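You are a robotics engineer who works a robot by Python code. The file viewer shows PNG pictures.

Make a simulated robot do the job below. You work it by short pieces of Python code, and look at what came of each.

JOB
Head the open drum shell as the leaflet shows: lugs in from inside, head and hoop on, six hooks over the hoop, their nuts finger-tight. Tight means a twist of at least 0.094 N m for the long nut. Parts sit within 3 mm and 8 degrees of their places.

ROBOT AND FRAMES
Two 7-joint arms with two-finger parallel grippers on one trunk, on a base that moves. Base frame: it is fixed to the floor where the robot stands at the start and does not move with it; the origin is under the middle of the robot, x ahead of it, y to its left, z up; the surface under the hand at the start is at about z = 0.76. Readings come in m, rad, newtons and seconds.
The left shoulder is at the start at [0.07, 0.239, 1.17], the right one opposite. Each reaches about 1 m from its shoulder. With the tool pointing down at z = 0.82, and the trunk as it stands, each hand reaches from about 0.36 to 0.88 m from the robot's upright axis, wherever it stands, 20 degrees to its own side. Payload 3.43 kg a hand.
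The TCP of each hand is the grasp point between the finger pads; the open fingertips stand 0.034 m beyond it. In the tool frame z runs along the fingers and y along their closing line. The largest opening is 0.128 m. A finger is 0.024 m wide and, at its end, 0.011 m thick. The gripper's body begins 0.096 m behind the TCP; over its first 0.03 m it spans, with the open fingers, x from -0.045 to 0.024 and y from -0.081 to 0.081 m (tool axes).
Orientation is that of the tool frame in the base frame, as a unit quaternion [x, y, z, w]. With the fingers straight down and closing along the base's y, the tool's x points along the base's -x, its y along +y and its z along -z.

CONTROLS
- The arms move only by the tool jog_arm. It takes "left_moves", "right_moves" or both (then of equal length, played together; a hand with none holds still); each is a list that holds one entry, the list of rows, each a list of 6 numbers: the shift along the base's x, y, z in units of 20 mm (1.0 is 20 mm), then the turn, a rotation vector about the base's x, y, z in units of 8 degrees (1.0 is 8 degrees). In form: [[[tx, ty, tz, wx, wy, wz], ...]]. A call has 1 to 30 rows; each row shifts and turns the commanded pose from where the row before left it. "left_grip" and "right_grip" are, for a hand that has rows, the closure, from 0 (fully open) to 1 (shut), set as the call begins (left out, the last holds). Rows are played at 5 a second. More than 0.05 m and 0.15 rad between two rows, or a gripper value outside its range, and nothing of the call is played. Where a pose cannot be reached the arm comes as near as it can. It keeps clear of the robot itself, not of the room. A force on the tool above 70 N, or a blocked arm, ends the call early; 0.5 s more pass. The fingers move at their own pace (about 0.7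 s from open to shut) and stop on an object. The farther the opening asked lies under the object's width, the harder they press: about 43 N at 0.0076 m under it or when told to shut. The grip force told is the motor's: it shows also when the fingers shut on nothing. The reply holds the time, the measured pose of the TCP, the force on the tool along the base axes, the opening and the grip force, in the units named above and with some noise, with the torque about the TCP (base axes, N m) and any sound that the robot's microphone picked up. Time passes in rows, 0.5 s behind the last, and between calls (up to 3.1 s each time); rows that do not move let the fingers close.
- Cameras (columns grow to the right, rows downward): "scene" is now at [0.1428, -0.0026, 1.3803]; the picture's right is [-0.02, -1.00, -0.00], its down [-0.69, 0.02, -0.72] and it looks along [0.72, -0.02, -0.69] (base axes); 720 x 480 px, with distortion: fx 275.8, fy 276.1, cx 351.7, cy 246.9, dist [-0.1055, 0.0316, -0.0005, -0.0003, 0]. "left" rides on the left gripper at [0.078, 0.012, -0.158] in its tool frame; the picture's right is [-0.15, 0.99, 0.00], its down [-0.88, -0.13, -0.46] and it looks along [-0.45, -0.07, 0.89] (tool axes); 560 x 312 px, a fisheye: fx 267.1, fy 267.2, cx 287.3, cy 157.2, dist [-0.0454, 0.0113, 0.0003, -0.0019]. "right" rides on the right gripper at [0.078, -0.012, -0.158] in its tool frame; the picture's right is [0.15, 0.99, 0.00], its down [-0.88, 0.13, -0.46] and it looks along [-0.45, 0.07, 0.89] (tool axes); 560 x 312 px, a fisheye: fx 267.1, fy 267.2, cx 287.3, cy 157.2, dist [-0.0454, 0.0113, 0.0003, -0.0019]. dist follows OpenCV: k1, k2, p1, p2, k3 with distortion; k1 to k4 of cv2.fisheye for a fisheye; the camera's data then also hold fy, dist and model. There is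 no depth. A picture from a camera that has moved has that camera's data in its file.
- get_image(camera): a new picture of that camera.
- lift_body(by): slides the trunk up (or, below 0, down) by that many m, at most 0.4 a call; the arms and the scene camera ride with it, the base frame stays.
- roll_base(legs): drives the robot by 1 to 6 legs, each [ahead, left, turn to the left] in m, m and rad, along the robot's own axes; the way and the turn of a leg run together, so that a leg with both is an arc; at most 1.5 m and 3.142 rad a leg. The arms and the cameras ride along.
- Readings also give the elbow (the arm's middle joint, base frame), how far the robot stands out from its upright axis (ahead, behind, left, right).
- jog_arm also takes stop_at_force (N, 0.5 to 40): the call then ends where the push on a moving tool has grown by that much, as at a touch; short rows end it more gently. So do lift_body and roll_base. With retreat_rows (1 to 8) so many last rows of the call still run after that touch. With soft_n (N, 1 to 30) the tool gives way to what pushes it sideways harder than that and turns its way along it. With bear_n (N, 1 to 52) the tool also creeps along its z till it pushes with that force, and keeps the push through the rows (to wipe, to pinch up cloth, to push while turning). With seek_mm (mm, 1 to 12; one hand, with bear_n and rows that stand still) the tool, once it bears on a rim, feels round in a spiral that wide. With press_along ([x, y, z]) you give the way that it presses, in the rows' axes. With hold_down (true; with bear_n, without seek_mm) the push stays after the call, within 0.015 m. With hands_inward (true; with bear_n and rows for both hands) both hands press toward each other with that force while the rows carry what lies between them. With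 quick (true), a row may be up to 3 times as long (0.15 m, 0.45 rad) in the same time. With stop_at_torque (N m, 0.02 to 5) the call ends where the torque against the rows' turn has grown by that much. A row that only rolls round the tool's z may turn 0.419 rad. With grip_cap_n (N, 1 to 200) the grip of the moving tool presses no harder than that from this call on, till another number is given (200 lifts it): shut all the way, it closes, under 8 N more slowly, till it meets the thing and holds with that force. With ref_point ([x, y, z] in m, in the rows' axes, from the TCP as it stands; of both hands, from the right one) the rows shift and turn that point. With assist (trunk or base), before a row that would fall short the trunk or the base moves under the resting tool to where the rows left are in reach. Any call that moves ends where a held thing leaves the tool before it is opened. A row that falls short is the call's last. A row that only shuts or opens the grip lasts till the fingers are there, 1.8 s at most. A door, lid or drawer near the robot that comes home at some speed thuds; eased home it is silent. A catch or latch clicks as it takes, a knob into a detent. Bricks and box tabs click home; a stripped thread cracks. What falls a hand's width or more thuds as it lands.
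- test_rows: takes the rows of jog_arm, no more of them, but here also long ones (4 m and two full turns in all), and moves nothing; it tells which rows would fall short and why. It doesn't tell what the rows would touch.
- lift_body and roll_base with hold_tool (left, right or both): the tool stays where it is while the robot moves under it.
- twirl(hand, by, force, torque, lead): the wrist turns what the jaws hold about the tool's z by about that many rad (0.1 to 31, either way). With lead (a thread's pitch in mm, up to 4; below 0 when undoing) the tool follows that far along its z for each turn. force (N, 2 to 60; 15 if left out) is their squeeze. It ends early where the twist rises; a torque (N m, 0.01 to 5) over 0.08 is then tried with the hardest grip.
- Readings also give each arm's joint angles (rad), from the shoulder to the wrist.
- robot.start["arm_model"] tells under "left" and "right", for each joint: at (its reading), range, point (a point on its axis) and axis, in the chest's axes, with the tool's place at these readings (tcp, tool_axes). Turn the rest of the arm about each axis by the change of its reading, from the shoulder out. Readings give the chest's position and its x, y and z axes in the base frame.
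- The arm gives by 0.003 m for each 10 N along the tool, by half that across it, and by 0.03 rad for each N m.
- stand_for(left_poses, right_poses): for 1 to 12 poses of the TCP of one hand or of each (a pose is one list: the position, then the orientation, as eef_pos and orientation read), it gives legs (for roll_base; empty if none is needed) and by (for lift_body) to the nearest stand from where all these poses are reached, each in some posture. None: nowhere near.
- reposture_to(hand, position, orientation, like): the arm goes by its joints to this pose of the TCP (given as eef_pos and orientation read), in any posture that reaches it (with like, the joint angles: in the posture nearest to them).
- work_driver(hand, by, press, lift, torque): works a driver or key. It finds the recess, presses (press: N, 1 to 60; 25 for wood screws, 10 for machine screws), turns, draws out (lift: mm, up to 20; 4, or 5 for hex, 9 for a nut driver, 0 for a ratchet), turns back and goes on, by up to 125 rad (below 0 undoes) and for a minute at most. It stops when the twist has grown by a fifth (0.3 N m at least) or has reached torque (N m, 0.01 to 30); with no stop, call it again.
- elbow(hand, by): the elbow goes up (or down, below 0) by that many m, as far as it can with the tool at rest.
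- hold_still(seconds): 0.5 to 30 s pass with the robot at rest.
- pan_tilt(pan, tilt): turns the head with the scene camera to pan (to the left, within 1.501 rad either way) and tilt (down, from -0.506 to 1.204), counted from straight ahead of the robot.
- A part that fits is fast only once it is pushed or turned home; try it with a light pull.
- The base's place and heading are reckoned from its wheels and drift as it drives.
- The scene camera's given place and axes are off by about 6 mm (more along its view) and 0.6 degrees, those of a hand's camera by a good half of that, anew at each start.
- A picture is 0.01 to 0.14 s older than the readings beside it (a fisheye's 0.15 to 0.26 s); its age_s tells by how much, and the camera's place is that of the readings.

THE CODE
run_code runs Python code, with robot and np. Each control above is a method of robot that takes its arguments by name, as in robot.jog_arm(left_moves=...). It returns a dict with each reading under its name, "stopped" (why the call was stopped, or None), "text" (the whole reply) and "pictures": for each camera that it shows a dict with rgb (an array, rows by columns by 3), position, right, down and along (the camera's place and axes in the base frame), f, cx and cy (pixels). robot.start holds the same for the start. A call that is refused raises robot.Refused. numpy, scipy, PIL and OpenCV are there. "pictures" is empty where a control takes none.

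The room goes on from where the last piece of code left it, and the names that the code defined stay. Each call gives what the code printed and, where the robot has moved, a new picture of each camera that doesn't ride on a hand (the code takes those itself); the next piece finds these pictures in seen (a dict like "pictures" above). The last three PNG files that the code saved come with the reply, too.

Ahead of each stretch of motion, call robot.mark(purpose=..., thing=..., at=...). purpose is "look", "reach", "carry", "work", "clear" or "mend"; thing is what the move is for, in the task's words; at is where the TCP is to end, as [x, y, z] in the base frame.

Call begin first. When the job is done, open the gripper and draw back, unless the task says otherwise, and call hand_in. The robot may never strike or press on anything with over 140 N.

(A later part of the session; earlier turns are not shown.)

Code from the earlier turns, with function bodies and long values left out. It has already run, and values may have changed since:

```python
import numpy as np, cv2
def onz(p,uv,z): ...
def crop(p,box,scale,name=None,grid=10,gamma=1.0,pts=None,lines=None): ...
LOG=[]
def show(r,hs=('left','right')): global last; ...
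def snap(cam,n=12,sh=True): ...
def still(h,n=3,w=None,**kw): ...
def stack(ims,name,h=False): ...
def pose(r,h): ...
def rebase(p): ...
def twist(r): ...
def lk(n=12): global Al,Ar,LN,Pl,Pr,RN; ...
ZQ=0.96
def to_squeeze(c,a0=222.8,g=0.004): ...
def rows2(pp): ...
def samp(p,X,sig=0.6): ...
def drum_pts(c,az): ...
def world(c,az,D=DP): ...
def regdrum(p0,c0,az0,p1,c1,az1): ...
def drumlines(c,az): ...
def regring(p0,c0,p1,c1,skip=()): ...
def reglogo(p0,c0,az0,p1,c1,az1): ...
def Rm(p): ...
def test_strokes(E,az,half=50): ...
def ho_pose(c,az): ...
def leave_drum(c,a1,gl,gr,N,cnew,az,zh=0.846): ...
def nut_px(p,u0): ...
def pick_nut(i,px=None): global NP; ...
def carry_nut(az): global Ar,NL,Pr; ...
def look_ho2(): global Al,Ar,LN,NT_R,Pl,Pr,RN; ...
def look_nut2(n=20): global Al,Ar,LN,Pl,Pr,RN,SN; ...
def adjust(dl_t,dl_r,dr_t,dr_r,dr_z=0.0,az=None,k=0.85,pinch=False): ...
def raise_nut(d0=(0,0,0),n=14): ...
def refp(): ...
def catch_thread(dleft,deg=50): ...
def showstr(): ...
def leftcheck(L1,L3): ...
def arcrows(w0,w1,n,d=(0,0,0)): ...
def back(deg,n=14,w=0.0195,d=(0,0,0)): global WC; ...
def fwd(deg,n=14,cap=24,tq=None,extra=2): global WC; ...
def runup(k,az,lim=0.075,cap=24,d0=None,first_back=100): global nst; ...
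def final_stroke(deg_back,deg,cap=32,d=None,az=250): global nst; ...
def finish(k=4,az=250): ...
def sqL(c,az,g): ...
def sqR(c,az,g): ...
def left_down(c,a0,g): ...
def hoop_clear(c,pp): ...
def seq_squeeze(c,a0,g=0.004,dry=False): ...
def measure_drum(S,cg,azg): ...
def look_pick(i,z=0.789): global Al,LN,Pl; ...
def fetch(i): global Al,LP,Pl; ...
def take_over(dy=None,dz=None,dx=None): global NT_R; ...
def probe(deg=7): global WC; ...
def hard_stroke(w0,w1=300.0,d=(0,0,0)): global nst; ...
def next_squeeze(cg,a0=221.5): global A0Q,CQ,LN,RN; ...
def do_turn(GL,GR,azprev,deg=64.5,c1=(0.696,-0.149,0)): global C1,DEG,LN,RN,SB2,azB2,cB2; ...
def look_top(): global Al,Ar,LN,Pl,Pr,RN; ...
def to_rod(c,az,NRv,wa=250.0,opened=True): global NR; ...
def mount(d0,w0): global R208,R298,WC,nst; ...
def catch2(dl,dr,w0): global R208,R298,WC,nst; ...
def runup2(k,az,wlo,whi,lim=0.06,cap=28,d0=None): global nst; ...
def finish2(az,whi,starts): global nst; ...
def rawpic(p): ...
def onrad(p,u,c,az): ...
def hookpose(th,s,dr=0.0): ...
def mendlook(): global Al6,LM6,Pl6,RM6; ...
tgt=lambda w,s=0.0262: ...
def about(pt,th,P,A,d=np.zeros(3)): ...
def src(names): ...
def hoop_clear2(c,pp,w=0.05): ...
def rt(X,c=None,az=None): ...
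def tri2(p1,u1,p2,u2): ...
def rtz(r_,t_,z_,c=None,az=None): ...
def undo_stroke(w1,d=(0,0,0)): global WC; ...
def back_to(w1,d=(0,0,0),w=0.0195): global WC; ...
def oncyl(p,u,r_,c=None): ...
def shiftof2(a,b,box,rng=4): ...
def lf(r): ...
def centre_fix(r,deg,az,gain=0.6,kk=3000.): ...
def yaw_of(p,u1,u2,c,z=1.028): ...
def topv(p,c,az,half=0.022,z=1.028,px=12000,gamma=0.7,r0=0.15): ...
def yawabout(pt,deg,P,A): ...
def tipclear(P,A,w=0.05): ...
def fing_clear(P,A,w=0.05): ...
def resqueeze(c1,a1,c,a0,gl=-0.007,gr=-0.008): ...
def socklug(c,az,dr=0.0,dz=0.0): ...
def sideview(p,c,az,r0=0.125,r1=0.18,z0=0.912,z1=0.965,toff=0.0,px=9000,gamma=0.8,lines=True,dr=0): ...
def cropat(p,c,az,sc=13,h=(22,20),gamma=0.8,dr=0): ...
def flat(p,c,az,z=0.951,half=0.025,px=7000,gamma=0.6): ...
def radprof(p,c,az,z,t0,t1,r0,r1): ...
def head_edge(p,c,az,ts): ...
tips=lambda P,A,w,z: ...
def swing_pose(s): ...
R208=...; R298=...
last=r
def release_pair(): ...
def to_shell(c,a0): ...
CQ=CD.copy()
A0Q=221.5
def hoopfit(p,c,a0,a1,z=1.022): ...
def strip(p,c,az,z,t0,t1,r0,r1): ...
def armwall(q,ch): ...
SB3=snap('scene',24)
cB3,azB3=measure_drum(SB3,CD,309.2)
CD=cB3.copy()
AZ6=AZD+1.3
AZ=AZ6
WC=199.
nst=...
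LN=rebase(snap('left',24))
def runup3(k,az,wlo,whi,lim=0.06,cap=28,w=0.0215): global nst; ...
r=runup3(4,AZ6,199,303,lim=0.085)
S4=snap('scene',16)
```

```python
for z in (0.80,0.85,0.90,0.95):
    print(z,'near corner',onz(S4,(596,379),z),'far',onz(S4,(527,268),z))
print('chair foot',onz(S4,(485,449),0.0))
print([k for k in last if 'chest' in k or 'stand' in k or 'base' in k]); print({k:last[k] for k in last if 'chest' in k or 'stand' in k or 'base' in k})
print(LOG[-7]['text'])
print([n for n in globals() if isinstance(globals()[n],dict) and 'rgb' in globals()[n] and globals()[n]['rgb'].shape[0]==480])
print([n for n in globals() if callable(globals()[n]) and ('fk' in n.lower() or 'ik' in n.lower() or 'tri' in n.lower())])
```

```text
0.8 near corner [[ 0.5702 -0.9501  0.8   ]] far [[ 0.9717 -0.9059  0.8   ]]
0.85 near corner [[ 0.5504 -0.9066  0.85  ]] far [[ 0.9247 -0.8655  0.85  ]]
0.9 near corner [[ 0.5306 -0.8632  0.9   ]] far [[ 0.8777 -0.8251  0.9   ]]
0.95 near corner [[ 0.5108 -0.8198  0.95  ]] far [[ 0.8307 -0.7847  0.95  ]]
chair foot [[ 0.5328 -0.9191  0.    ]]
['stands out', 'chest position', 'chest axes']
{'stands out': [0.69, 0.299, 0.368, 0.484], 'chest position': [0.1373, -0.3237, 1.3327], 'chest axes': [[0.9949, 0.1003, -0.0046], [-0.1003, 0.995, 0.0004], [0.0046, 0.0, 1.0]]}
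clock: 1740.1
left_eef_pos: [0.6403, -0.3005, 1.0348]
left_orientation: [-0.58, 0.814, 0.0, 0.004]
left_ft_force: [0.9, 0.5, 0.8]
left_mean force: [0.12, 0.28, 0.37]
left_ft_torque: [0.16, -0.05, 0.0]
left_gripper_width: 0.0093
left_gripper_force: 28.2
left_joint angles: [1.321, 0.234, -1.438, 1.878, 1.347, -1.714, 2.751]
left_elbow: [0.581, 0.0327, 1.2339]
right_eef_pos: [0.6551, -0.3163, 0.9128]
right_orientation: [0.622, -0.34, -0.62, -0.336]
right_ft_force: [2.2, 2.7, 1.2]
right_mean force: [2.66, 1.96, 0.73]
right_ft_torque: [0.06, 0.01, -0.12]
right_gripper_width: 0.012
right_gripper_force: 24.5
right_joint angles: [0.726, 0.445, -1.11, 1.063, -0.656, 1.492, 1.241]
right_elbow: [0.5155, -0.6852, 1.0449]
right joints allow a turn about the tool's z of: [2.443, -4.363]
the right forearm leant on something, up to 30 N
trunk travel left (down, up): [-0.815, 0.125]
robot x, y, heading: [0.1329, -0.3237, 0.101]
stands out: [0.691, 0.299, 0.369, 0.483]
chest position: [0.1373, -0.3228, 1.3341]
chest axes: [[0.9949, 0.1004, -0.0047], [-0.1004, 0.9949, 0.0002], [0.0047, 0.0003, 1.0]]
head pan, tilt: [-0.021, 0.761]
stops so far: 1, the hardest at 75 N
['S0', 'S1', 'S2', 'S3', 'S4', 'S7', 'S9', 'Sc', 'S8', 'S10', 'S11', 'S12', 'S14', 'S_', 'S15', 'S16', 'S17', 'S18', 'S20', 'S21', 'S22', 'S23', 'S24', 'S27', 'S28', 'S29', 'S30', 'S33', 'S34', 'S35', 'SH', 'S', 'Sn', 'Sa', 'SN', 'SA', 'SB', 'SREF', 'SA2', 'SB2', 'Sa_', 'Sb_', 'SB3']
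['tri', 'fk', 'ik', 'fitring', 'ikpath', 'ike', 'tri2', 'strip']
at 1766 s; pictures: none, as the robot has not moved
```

```python
robot.mark(purpose='work',thing='long nut',at=[float(v) for v in pose(last,'right')[0]])
r=still('left',1,w=0.0,grip_cap_n=45)
def finish3(k):
    global nst
    for i in range(k):
        r=finish2(AZ6,303,[243])
        if r['stopped'] or twist(r)<-0.12 or r['right_gripper_width']>0.0129 or any('leant' in kk for kk in r): break
    return r
r=finish3(3); lf(r); print(nst); lk()
topv(LN,CD,AZ6,half=0.04,px=10000,z=1.030).save('a.png')
```

```text
t=1767.0 stop=None
 left P=[ 0.6402 -0.3007  1.0359] z=[ 0.005  0.006 -1.   ] x=[-0.322 -0.947 -0.008] F=[2.0, 0.1, 0.2] T=[0.07, -0.27, 0.03] w=0.0091 gf=43.1 q=[1.321, 0.232, -1.438, 1.876, 1.349, -1.716, 2.751] elb=[0.5797, 0.0312, 1.2327]
t=1770.2 wa 242.9 nut [ 0.6432 -0.2961  0.9347] w 0.0194 gf 0 twist 0.016 F [0.4, -0.6, 0.2] leftF [2.6, 3.2, -0.3] leftTz -0.03 q6 0.21  
t=1773.4 wa 302.9 nut [ 0.6412 -0.2957  0.9346] w 0.0121 gf 43 twist -0.023 F [1.31, -2.27, 0.05] leftF [-0.04, 1.19, -1.11] leftTz 0.02 q6 1.49  
   twist right -0.023, left Tz 0.02 [0.07, 0.01, -0.02] [2.4, -1.9, 0.6] []
t=1776.1 wa 242.9 nut [ 0.6417 -0.2941  0.9354] w 0.0192 gf 0 twist -0.016 F [-0.1, 0.3, 0.0] leftF [1.4, 1.8, 0.1] leftTz 0.03 q6 0.20  
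t=1779.3 wa 302.7 nut [ 0.641  -0.2947  0.9352] w 0.0120 gf 43 twist -0.070 F [0.48, 0.67, -0.37] leftF [-0.37, 0.46, -0.8] leftTz 0.07 q6 1.48  
   twist right -0.070, left Tz 0.07 [0.07, 0.1, -0.09] [1.7, 1.5, -0.5] []
t=1782.2 wa 242.9 nut [ 0.6395 -0.2934  0.9349] w 0.0191 gf 0 twist -0.014 F [0.0, -0.5, -0.1] leftF [0.9, 2.7, -1.1] leftTz 0.02 q6 0.21  
t=1785.4 wa 302.7 nut [ 0.6418 -0.2946  0.9349] w 0.0121 gf 43 twist -0.084 F [0.51, 0.4, 0.24] leftF [-0.5, 0.22, -1.15] leftTz 0.08 q6 1.48  
   twist right -0.084, left Tz 0.08 [-0.04, 0.0, -0.1] [1.0, 1.2, 0.5] []
      left r/t/z -0.0 -0.5 -1.1 | right -0.5 0.3 0.2 | left at r 0.1651 t -0.0015 z 1.0358
15
at 1785 s; pictures: scene, b.png, a.png
```

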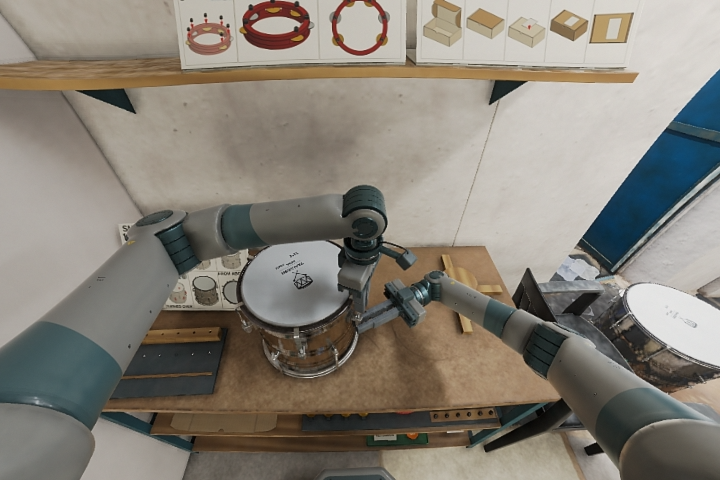

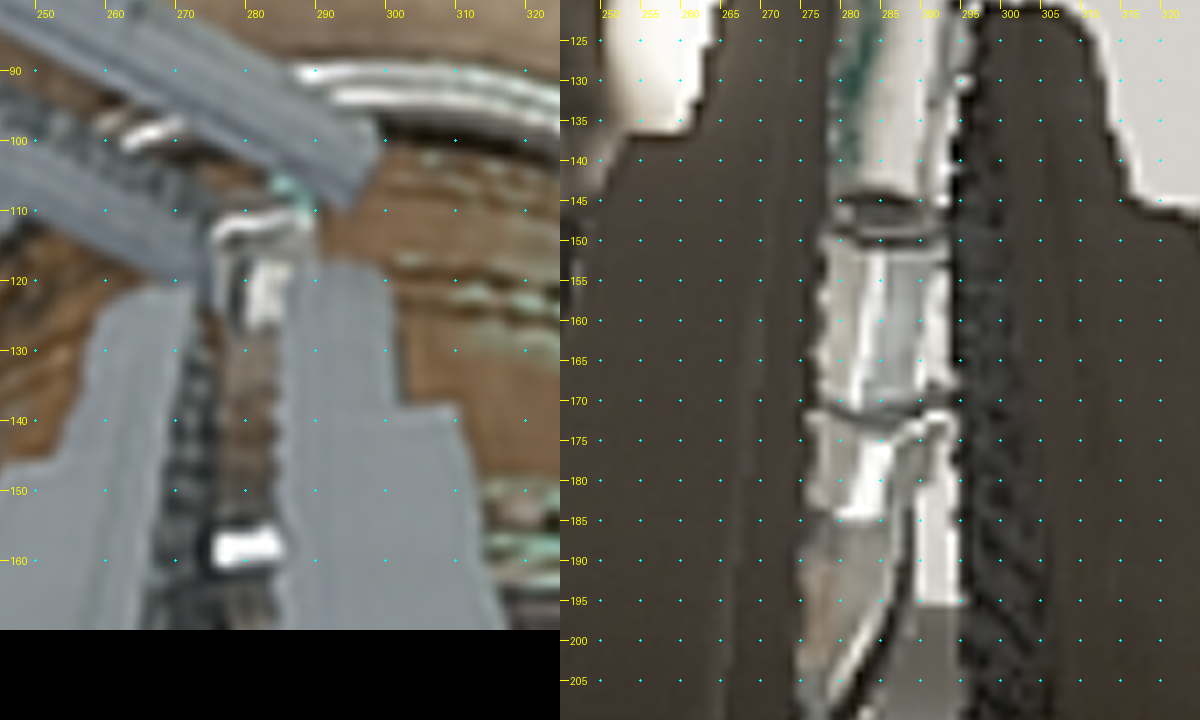

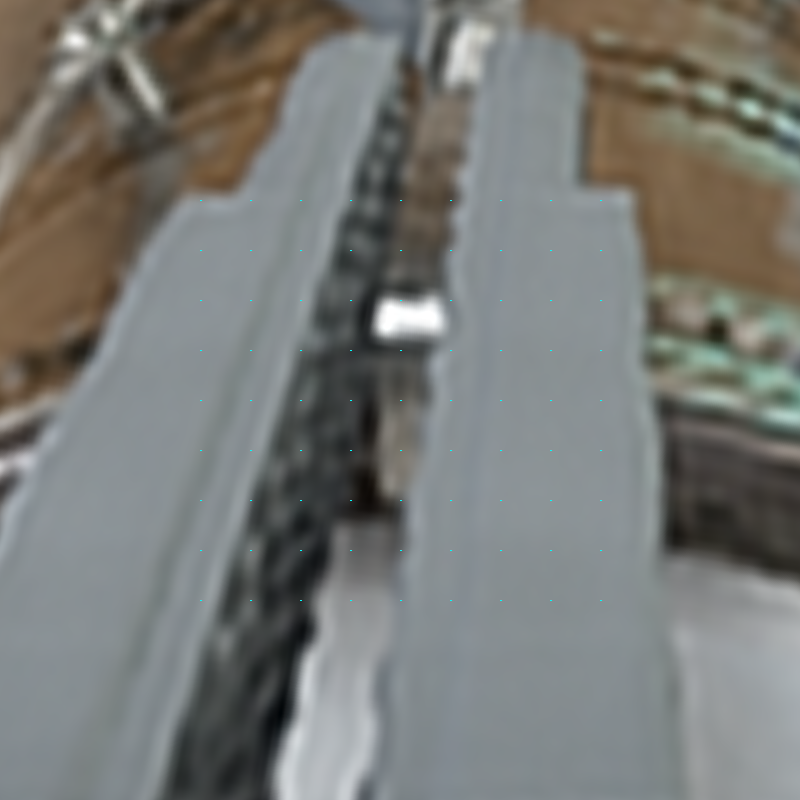

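```python
LN=rebase(snap('left',24)); RN=rebase(snap('right',20))
print('lug edge',rt(onz(LN,(282.3,110.2),0.944)),rt(onz(LN,(282.3,110.2),0.946)))
stack([crop(LN,(260,95,305,140),14,grid=5,gamma=0.7),crop(RN,(255,135,325,205),9,grid=5,gamma=0.7,lines=socklug(CD,AZ6-0.6,0))],'a.png',h=True)
stack([crop(p,(262,140,305,200),6,grid=5,gamma=0.7,lines=socklug(CD,AZ6-0.6,0)) for p in [R298[1],R298[3],R298[6],R298[9],R298[12],R298[15]]],'b.png',h=True)
```

```text
lug edge r 0.1664 t -0.0015 z 0.9440 r 0.1670 t -0.0016 z 0.9460
at 1785 s; pictures: a.png, b.png
```

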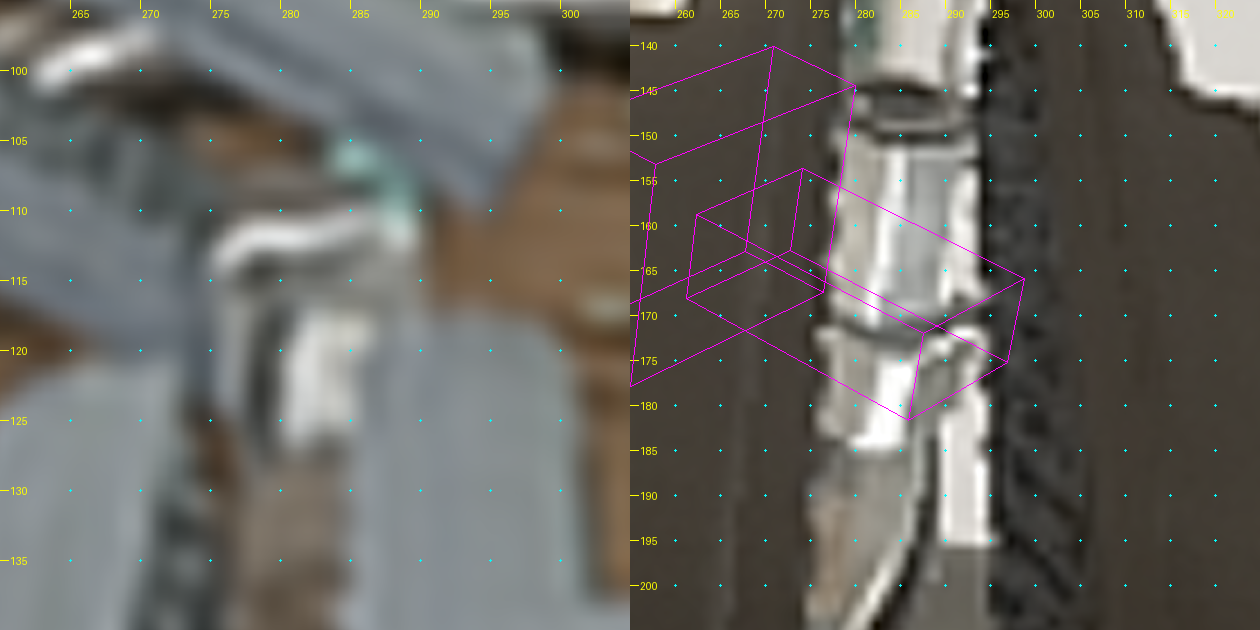

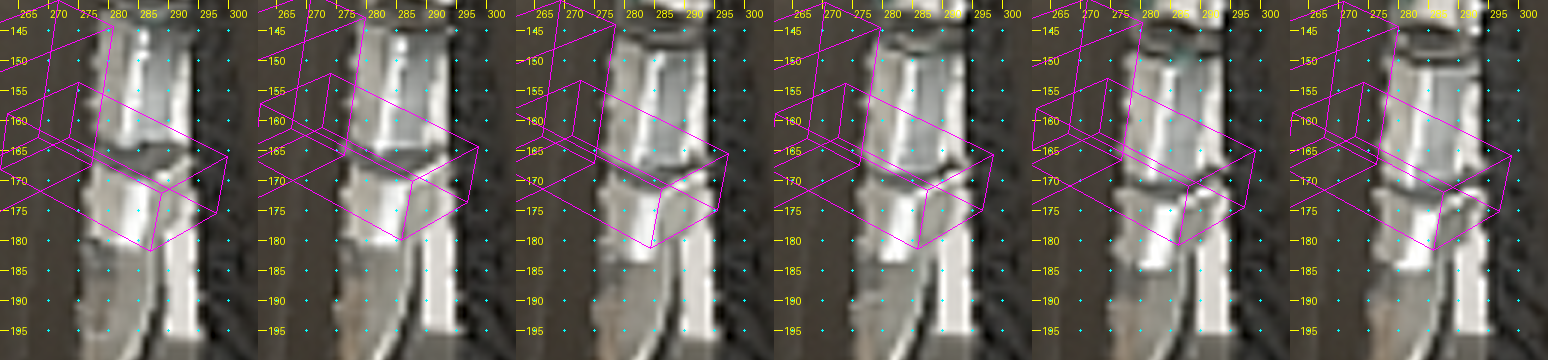

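```python
BIAS=-1.2
r=finish3(3); lf(r); print(nst); lk()
```

```text
t=1788.1 wa 243.1 nut [ 0.6408 -0.2947  0.935 ] w 0.0189 gf 0 twist 0.010 F [0.0, 0.0, 0.4] leftF [1.5, 1.9, -0.8] leftTz 0.04 q6 0.20  
t=1791.5 wa 302.8 nut [ 0.6428 -0.2953  0.934 ] w 0.0122 gf 43 twist -0.060 F [2.94, -0.24, -0.42] leftF [-1.4, 0.18, -1.28] leftTz 0.10 q6 1.48  
   twist right -0.060, left Tz 0.10 [-0.04, -0.02, -0.12] [2.4, -0.6, -0.4] []
t=1794.2 wa 242.8 nut [ 0.6419 -0.2959  0.9353] w 0.0191 gf 0 twist 0.009 F [0.1, 0.3, 0.5] leftF [0.8, 2.2, -0.7] leftTz 0.02 q6 0.21  
t=1797.4 wa 302.7 nut [ 0.6423 -0.296   0.9339] w 0.0117 gf 42 twist -0.097 F [2.38, -0.55, 0.03] leftF [-1.11, -0.37, -1.52] leftTz 0.13 q6 1.48  
   twist right -0.097, left Tz 0.13 [0.02, 0.02, -0.14] [2.0, -0.2, 0.4] []
t=1800.1 wa 243.2 nut [ 0.6415 -0.2969  0.9357] w 0.0189 gf 0 twist -0.012 F [-0.3, -0.4, 0.6] leftF [1.2, 0.8, -1.3] leftTz -0.01 q6 0.21  
t=1803.5 wa 300.3 nut [ 0.6418 -0.2958  0.9362] w 0.0131 gf 43 twist -0.044 F [0.4, 0.6, -0.1] leftF [1.3, -0.2, -0.1] leftTz 0.04 q6 1.42 stopped in row 12 (right hand): the torque grew by the amount asked; the commanded pose is now the measured one {'stopped in row 12 (right hand)': 'the torque grew by the amount asked; the commanded pose is now the measured one'}
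   twist right -0.044, left Tz 0.04 [0.01, -0.01, -0.06] [0.4, 0.6, -0.1] []
      left r/t/z -0.2 1.3 -0.1 | right -0.7 0.2 -0.1 | left at r 0.1646 t -0.0018 z 1.0367
18
at 1804 s; pictures: scene, b.png
```

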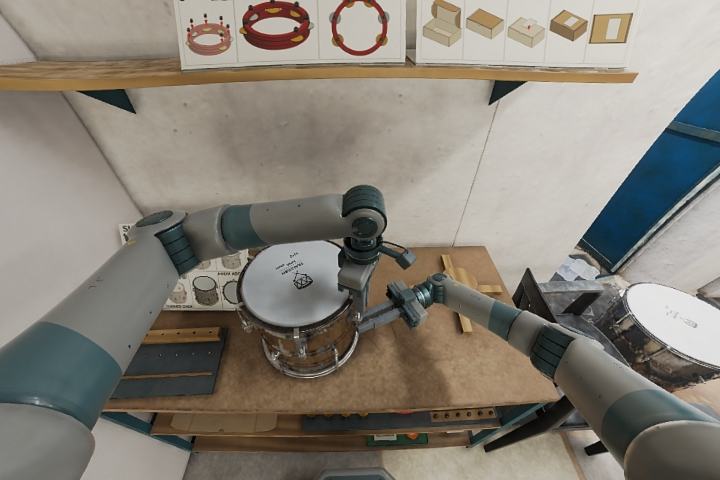

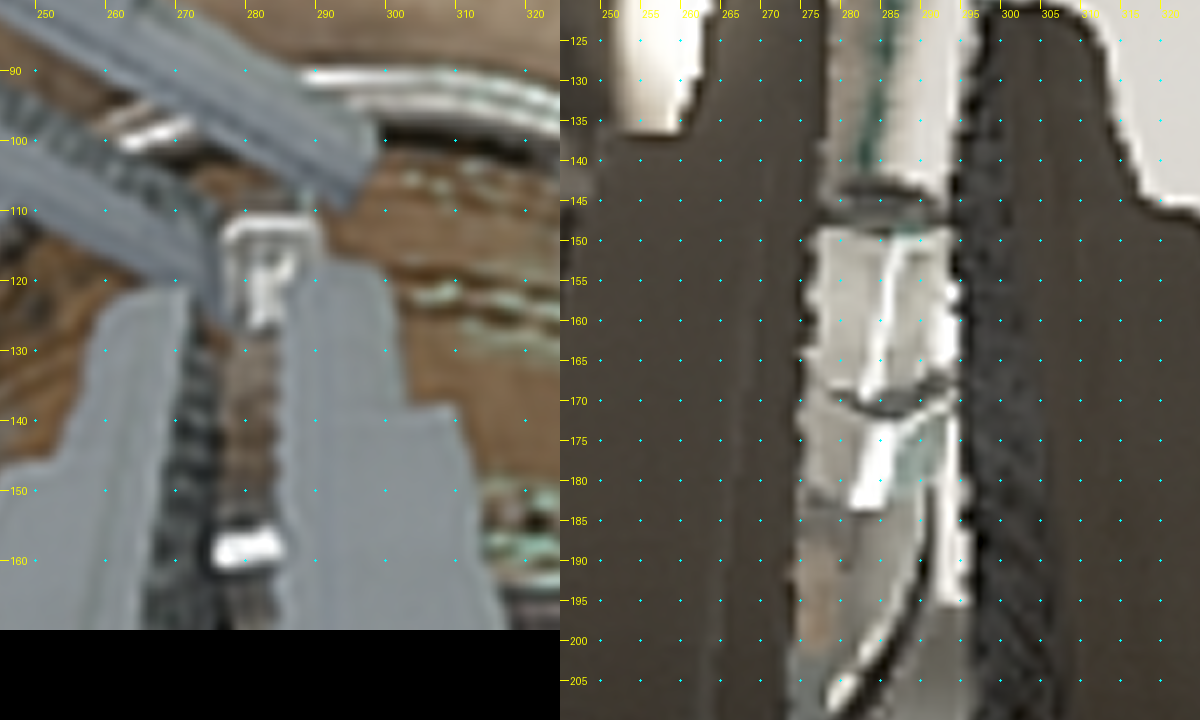

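```python
r=probe(6); print(twist(r)); lk(20)
topv(LN,CD,AZ6,half=0.03,px=13000,z=1.031).save('a.png')
```

```text
t=1804.8 wa 305.7 nut [ 0.6427 -0.2962  0.9352] w 0.0136 gf 43 twist -0.279 F [0.04, -1.35, 0.46] leftF [-0.27, -1.71, -0.06] leftTz 0.26 q6 1.55  
    [0.03, 0.03, -0.26] [0.02, 0.03, 0.26]
-0.2791575273696183
at 1805 s; pictures: scene, b.png, a.png
```

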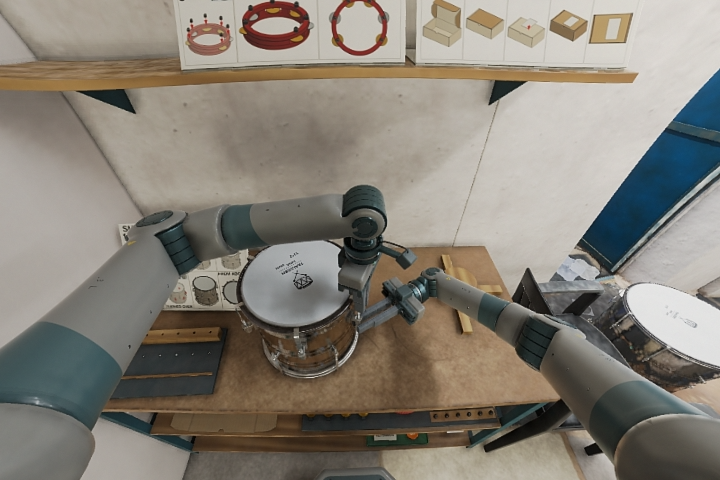

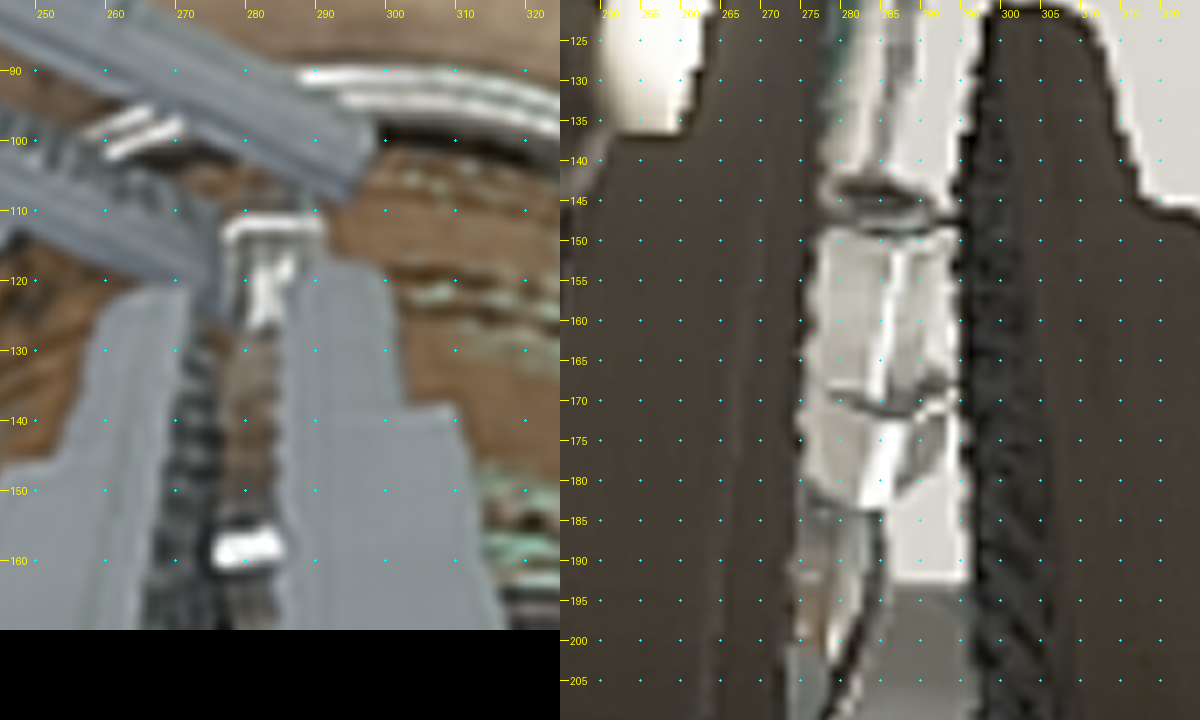

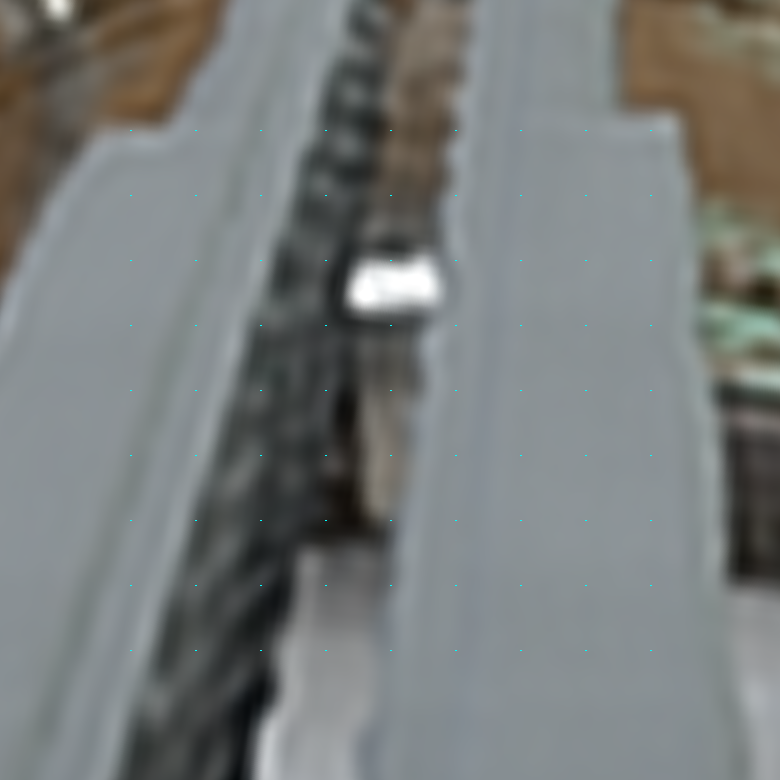

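```python
Pl0,Al0=pose(last,'left'); pt=rtz(0.157,-0.0012,Pl0[2])
robot.mark(purpose='work',thing='hook',at=[float(v) for v in Pl0])
a=rows2([yawabout(pt,s,Pl0,Al0) for s in np.linspace(0,-4.0,4)])+[[0.]*6]*3
b=arcrows(WC,WC-4.0,3)+[[0.]*6]*3; print(len(a),len(b))
r=robot.jog_arm(left_moves=[a],right_moves=[b]); show(r); WC-=4; print(twist(r)); lk(24)
topv(LN,CD,AZ6,half=0.03,px=13000,z=1.031).save('a.png')
```

```text
6 6
t=1806.1 stop=None
 left P=[ 0.6374 -0.3009  1.036 ] z=[ 0.015  0.003 -1.   ] x=[-0.381 -0.924 -0.008] F=[0.0, -0.7, -0.6] T=[0.07, -0.09, 0.2] w=0.0092 gf=42.6 q=[1.323, 0.234, -1.445, 1.885, 1.34, -1.71, 2.698] elb=[0.5791, 0.033, 1.2331]
 right P=[ 0.6555 -0.3182  0.9131] z=[-0.531  0.848  0.001] x=[ 0.003  0.003 -1.   ] F=[-1.7, -0.5, -0.3] T=[0.07, -0.08, -0.12] w=0.0136 gf=43.6 q=[0.744, 0.459, -1.166, 1.072, -0.604, 1.461, 1.21] elb=[0.5218, -0.688, 1.0525]
-0.15077918125601428
at 1806 s; pictures: scene, b.png, a.png
```

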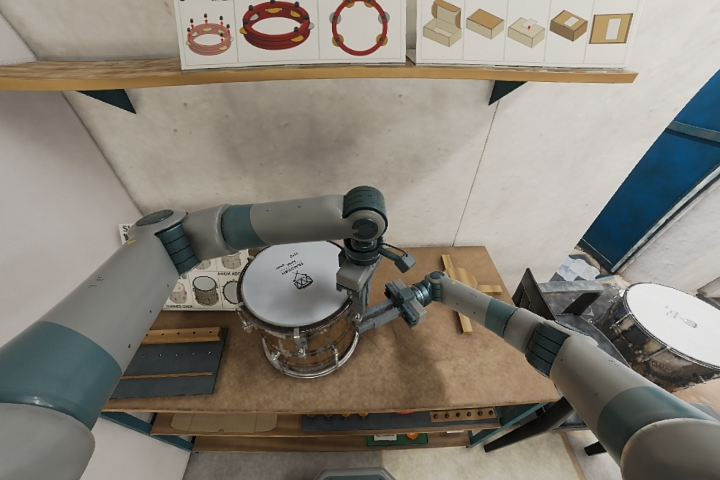

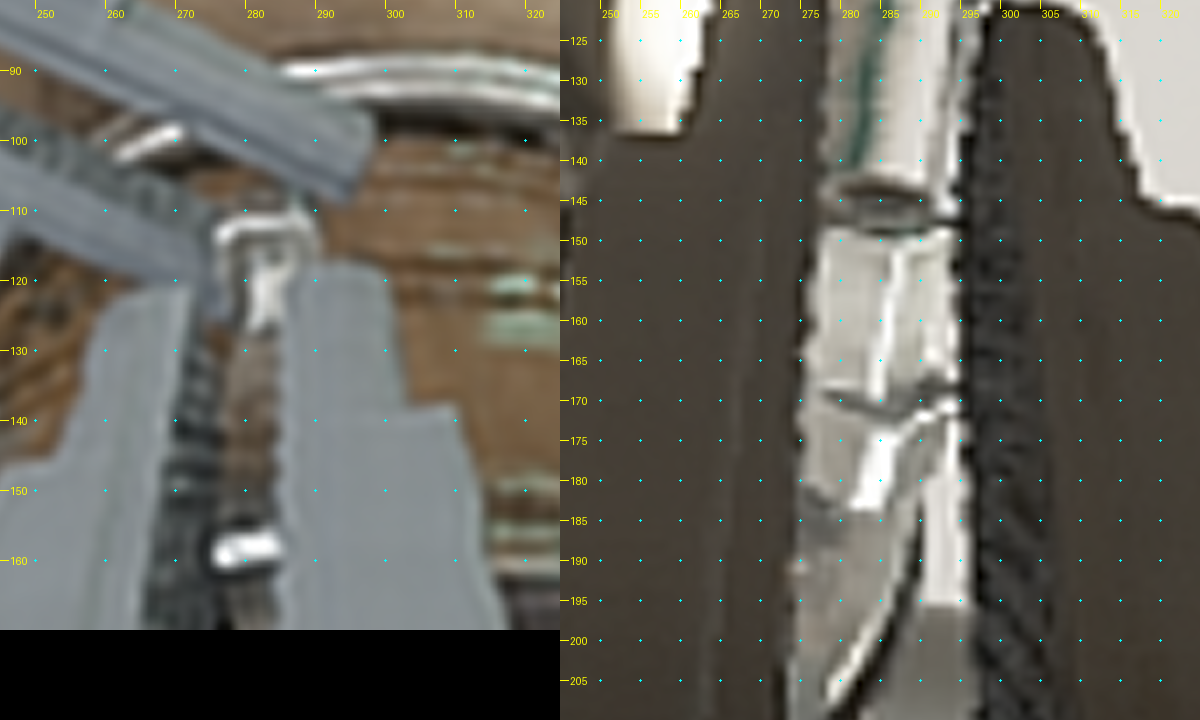

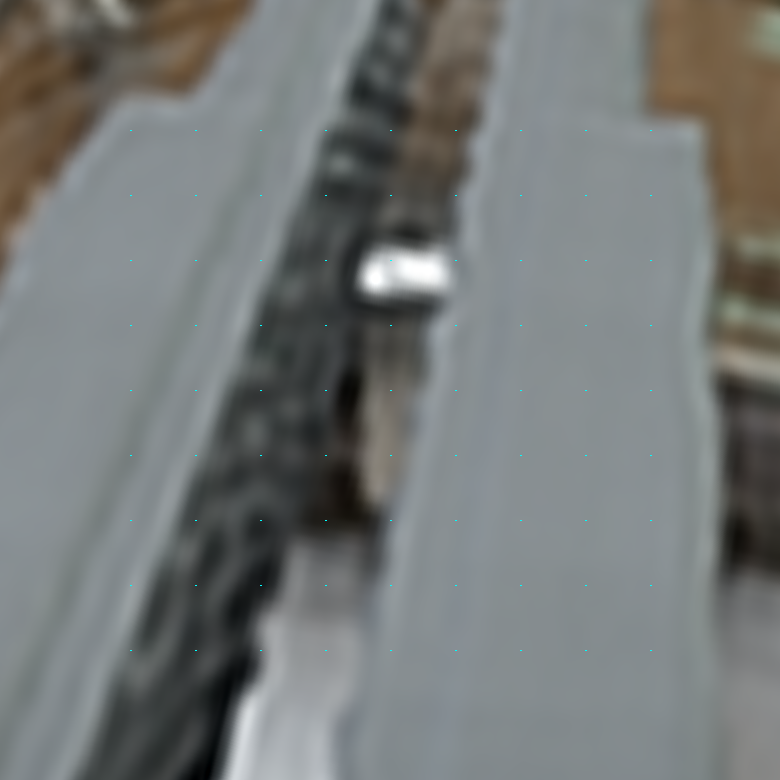

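```python
r=release_pair()
LN=rebase(snap('left',24)); RN=rebase(snap('right',20)); S3=snap('scene',24)
c_,cc=regring(SB3,cB3,S3,CD,skip=[(225,330)]); print(c_,cc)
stack([topv(LN,CD,AZ6,px=13000,z=1.031),topv(LN,CD,AZ6+60,px=13000,z=1.031),topv(LN,CD,AZ6-60,px=13000,z=1.031)],'a.png',h=True)
crop(RN,(200,100,360,260),5,name='b.png',grid=10,gamma=0.7)
```

```text
t=1807.7 stop=None
 left P=[ 0.6379 -0.3016  1.0869] z=[ 0.014 -0.003 -1.   ] x=[-0.379 -0.925 -0.003] F=[0.4, -0.1, 0.1] T=[-0.01, 0.0, 0.04] w=0.0498 gf=0.0 q=[1.386, 0.229, -1.379, 1.901, 1.428, -1.763, 2.717] elb=[0.587, 0.0292, 1.2641]
 right P=[ 0.6773 -0.3529  0.9123] z=[-0.538  0.843  0.003] x=[ 0.003  0.005 -1.   ] F=[-0.4, -0.2, -0.6] T=[0.0, 0.01, -0.01] w=0.0214 gf=0.1 q=[0.777, 0.464, -1.159, 0.956, -0.59, 1.576, 1.176] elb=[0.5245, -0.6894, 1.0587]
[ 0.6969 -0.1457  0.    ] 0.9763662821748484
at 1808 s; pictures: scene, a.png, b.png
```

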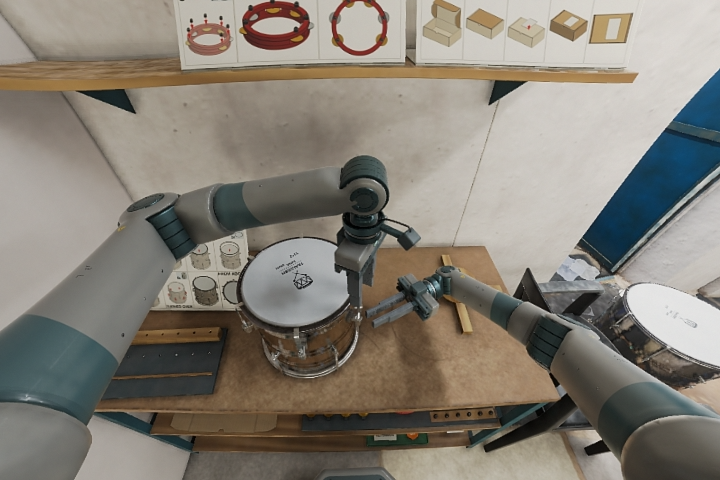

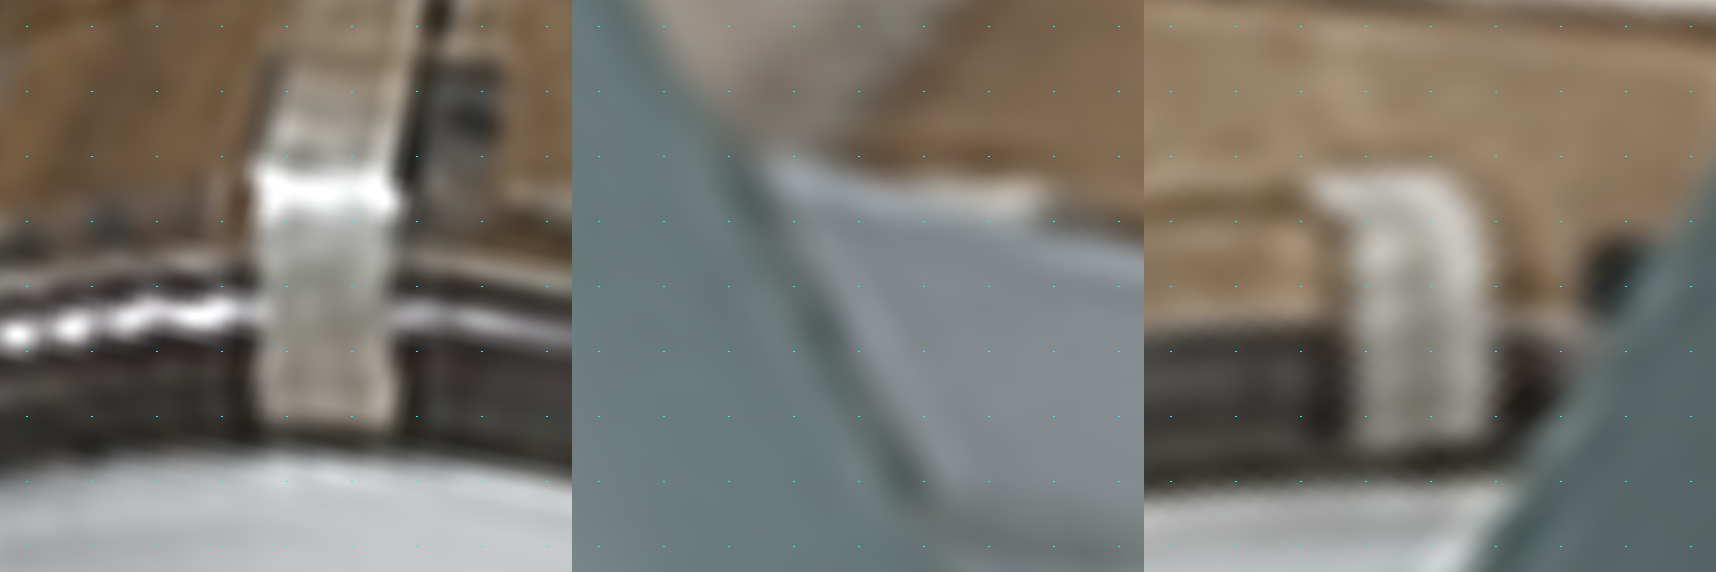

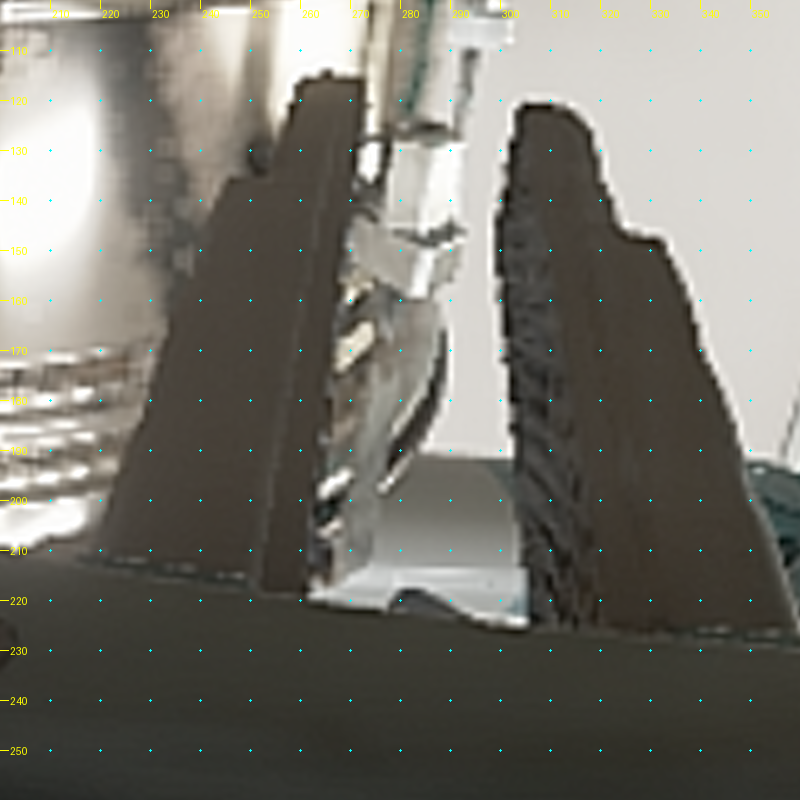

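```python
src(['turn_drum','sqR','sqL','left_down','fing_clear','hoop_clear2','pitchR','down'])
print(ZQ,AZ,CQ,A0Q)
cB4,azB4=measure_drum(S3,c_,309.1)
```

```text
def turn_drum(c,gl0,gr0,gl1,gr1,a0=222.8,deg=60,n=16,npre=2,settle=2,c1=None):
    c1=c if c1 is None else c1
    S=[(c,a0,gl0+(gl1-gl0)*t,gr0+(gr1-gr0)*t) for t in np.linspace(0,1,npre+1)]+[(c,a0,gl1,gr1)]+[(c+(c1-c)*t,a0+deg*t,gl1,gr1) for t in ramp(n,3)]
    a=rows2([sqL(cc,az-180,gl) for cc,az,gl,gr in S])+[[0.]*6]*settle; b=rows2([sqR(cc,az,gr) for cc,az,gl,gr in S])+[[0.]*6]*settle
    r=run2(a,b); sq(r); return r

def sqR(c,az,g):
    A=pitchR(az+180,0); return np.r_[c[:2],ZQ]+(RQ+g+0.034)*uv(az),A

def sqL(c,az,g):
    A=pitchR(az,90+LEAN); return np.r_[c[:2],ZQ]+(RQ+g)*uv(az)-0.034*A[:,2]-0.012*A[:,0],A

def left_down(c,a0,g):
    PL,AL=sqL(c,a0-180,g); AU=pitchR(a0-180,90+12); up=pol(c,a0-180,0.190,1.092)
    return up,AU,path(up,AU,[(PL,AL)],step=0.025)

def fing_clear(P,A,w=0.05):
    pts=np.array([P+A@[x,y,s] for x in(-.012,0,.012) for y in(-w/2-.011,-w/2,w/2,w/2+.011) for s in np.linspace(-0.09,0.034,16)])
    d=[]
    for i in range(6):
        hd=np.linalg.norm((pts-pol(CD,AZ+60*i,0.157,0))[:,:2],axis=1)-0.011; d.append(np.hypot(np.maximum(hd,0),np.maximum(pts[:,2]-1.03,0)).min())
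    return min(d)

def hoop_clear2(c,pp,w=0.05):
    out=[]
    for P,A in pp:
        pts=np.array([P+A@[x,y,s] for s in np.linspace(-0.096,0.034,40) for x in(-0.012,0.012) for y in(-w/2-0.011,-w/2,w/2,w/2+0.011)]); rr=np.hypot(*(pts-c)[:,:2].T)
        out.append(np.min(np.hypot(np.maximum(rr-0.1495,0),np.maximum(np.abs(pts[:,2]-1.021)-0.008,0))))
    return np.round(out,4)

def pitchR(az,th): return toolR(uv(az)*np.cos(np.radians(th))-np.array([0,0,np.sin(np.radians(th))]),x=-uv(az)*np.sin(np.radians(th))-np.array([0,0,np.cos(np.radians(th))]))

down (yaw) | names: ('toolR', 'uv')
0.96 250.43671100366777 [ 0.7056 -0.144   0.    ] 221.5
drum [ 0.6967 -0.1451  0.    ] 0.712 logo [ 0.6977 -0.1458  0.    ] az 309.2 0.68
at 1808 s; pictures: none, as the robot has not moved
```

```python
CD=np.array([0.6968,-0.1454,0.]); CQ=CD.copy(); AZ=250.0; A0Q=222.0
GL,GR=to_shell(CQ,A0Q); print(GL,GR)
LN=rebase(snap('left',20)); RN=rebase(snap('right',16))
stack([topv(LN,CD,10.0,px=11000,z=1.031,half=0.026),topv(LN,CD,70.0,px=11000,z=1.031,half=0.026)],'a.png',h=True)
stack([crop(LN,(0,0,560,312),1.5),crop(RN,(0,0,560,312),1.5)],'b.png',h=True)
```

```text
clear 0.021
t=1812.4 stop=None
 left P=[ 0.8167 -0.0352  0.9879] z=[-0.314 -0.279 -0.908] x=[-0.676 -0.606  0.42 ] F=[1.0, 0.4, -0.7] T=[0.01, 0.0, 0.03] w=0.0498 gf=0.0 q=[1.288, 0.387, -1.274, 0.808, 1.625, -1.747, 1.044] elb=[0.5565, 0.0913, 1.23]
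 right P=[ 0.5695 -0.2587  0.9614] z=[ 0.745  0.667 -0.001] x=[-0.002  0.001 -1.   ] F=[0.0, 0.3, 0.2] T=[0.01, -0.01, -0.01] w=0.0502 gf=0.1 q=[-0.168, 0.354, -0.764, 2.145, -0.696, -0.297, 0.81] elb=[0.1904, -0.6847, 0.9279]
[0.0003 0.0026 0.0021] [-0.0012  0.0002  0.0014]
0.005939738936644051 0.004780981940022137
at 1812 s; pictures: scene, a.png, b.png
```

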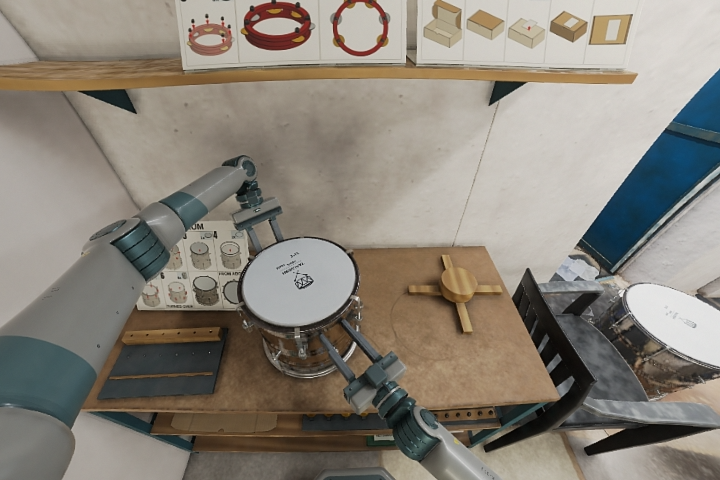

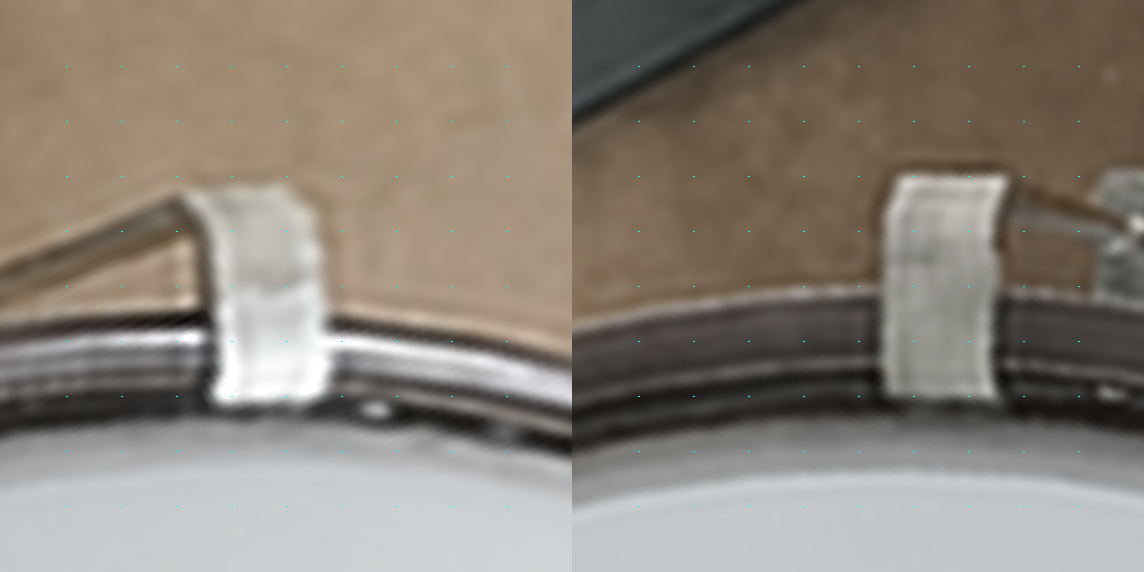

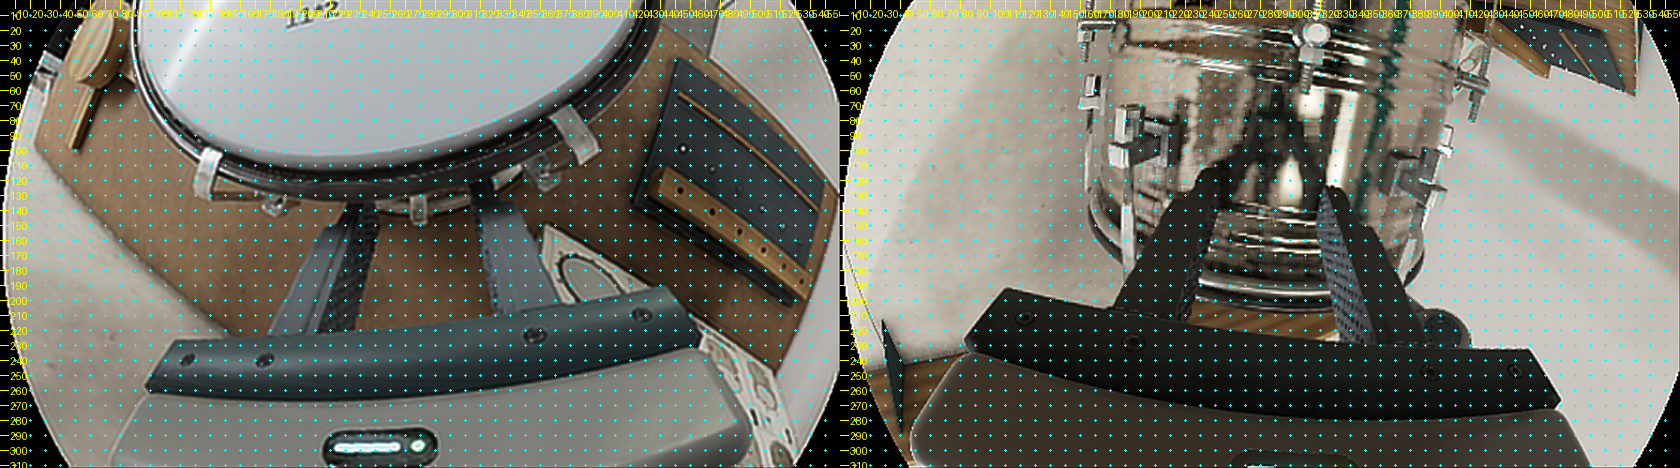

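```python
r=do_turn(GL,GR,309.2,deg=67.5,c1=(0.6955,-0.149,0))
print([k for k in r if 'leant' in k],[l for l in r['text'].split('\n') if 'heard' in l])
```

```text
t=1817.1 stop=None
 left P=[0.6444 0.0022 0.9877] z=[ 0.146 -0.375 -0.916] x=[ 0.312 -0.861  0.402] F=[0.5, 18.1, 0.1] T=[0.46, 0.01, 0.45] w=0.0508 gf=3.5 q=[0.984, 1.061, -1.175, 1.991, 1.445, -1.19, 2.658] elb=[0.3405, 0.2976, 1.2177]
 right P=[ 0.7521 -0.3057  0.9598] z=[-0.322  0.947 -0.005] x=[-0.005 -0.007 -1.   ] F=[1.9, -18.7, -1.9] T=[0.01, 0.17, -0.18] w=0.0500 gf=0.1 q=[0.904, 0.475, -1.307, 1.0, -0.365, 1.279, 1.196] elb=[0.5554, -0.6912, 1.1]
mid [ 0.6982 -0.1518  0.9737] half 0.1637 squeeze L 16.9 R 18.4 sum [ 2.4 -0.6 -1.8] {'left_mean force': [-0.94, 17.62, 0.29], 'right_mean force': [2.55, -17.72, -2.09]}
drum [ 0.6968 -0.1472  0.    ] 0.981 logo [ 0.6969 -0.1471  0.    ] az 368.9 0.949
[] []
at 1817 s; pictures: scene, a.png, b.png
```

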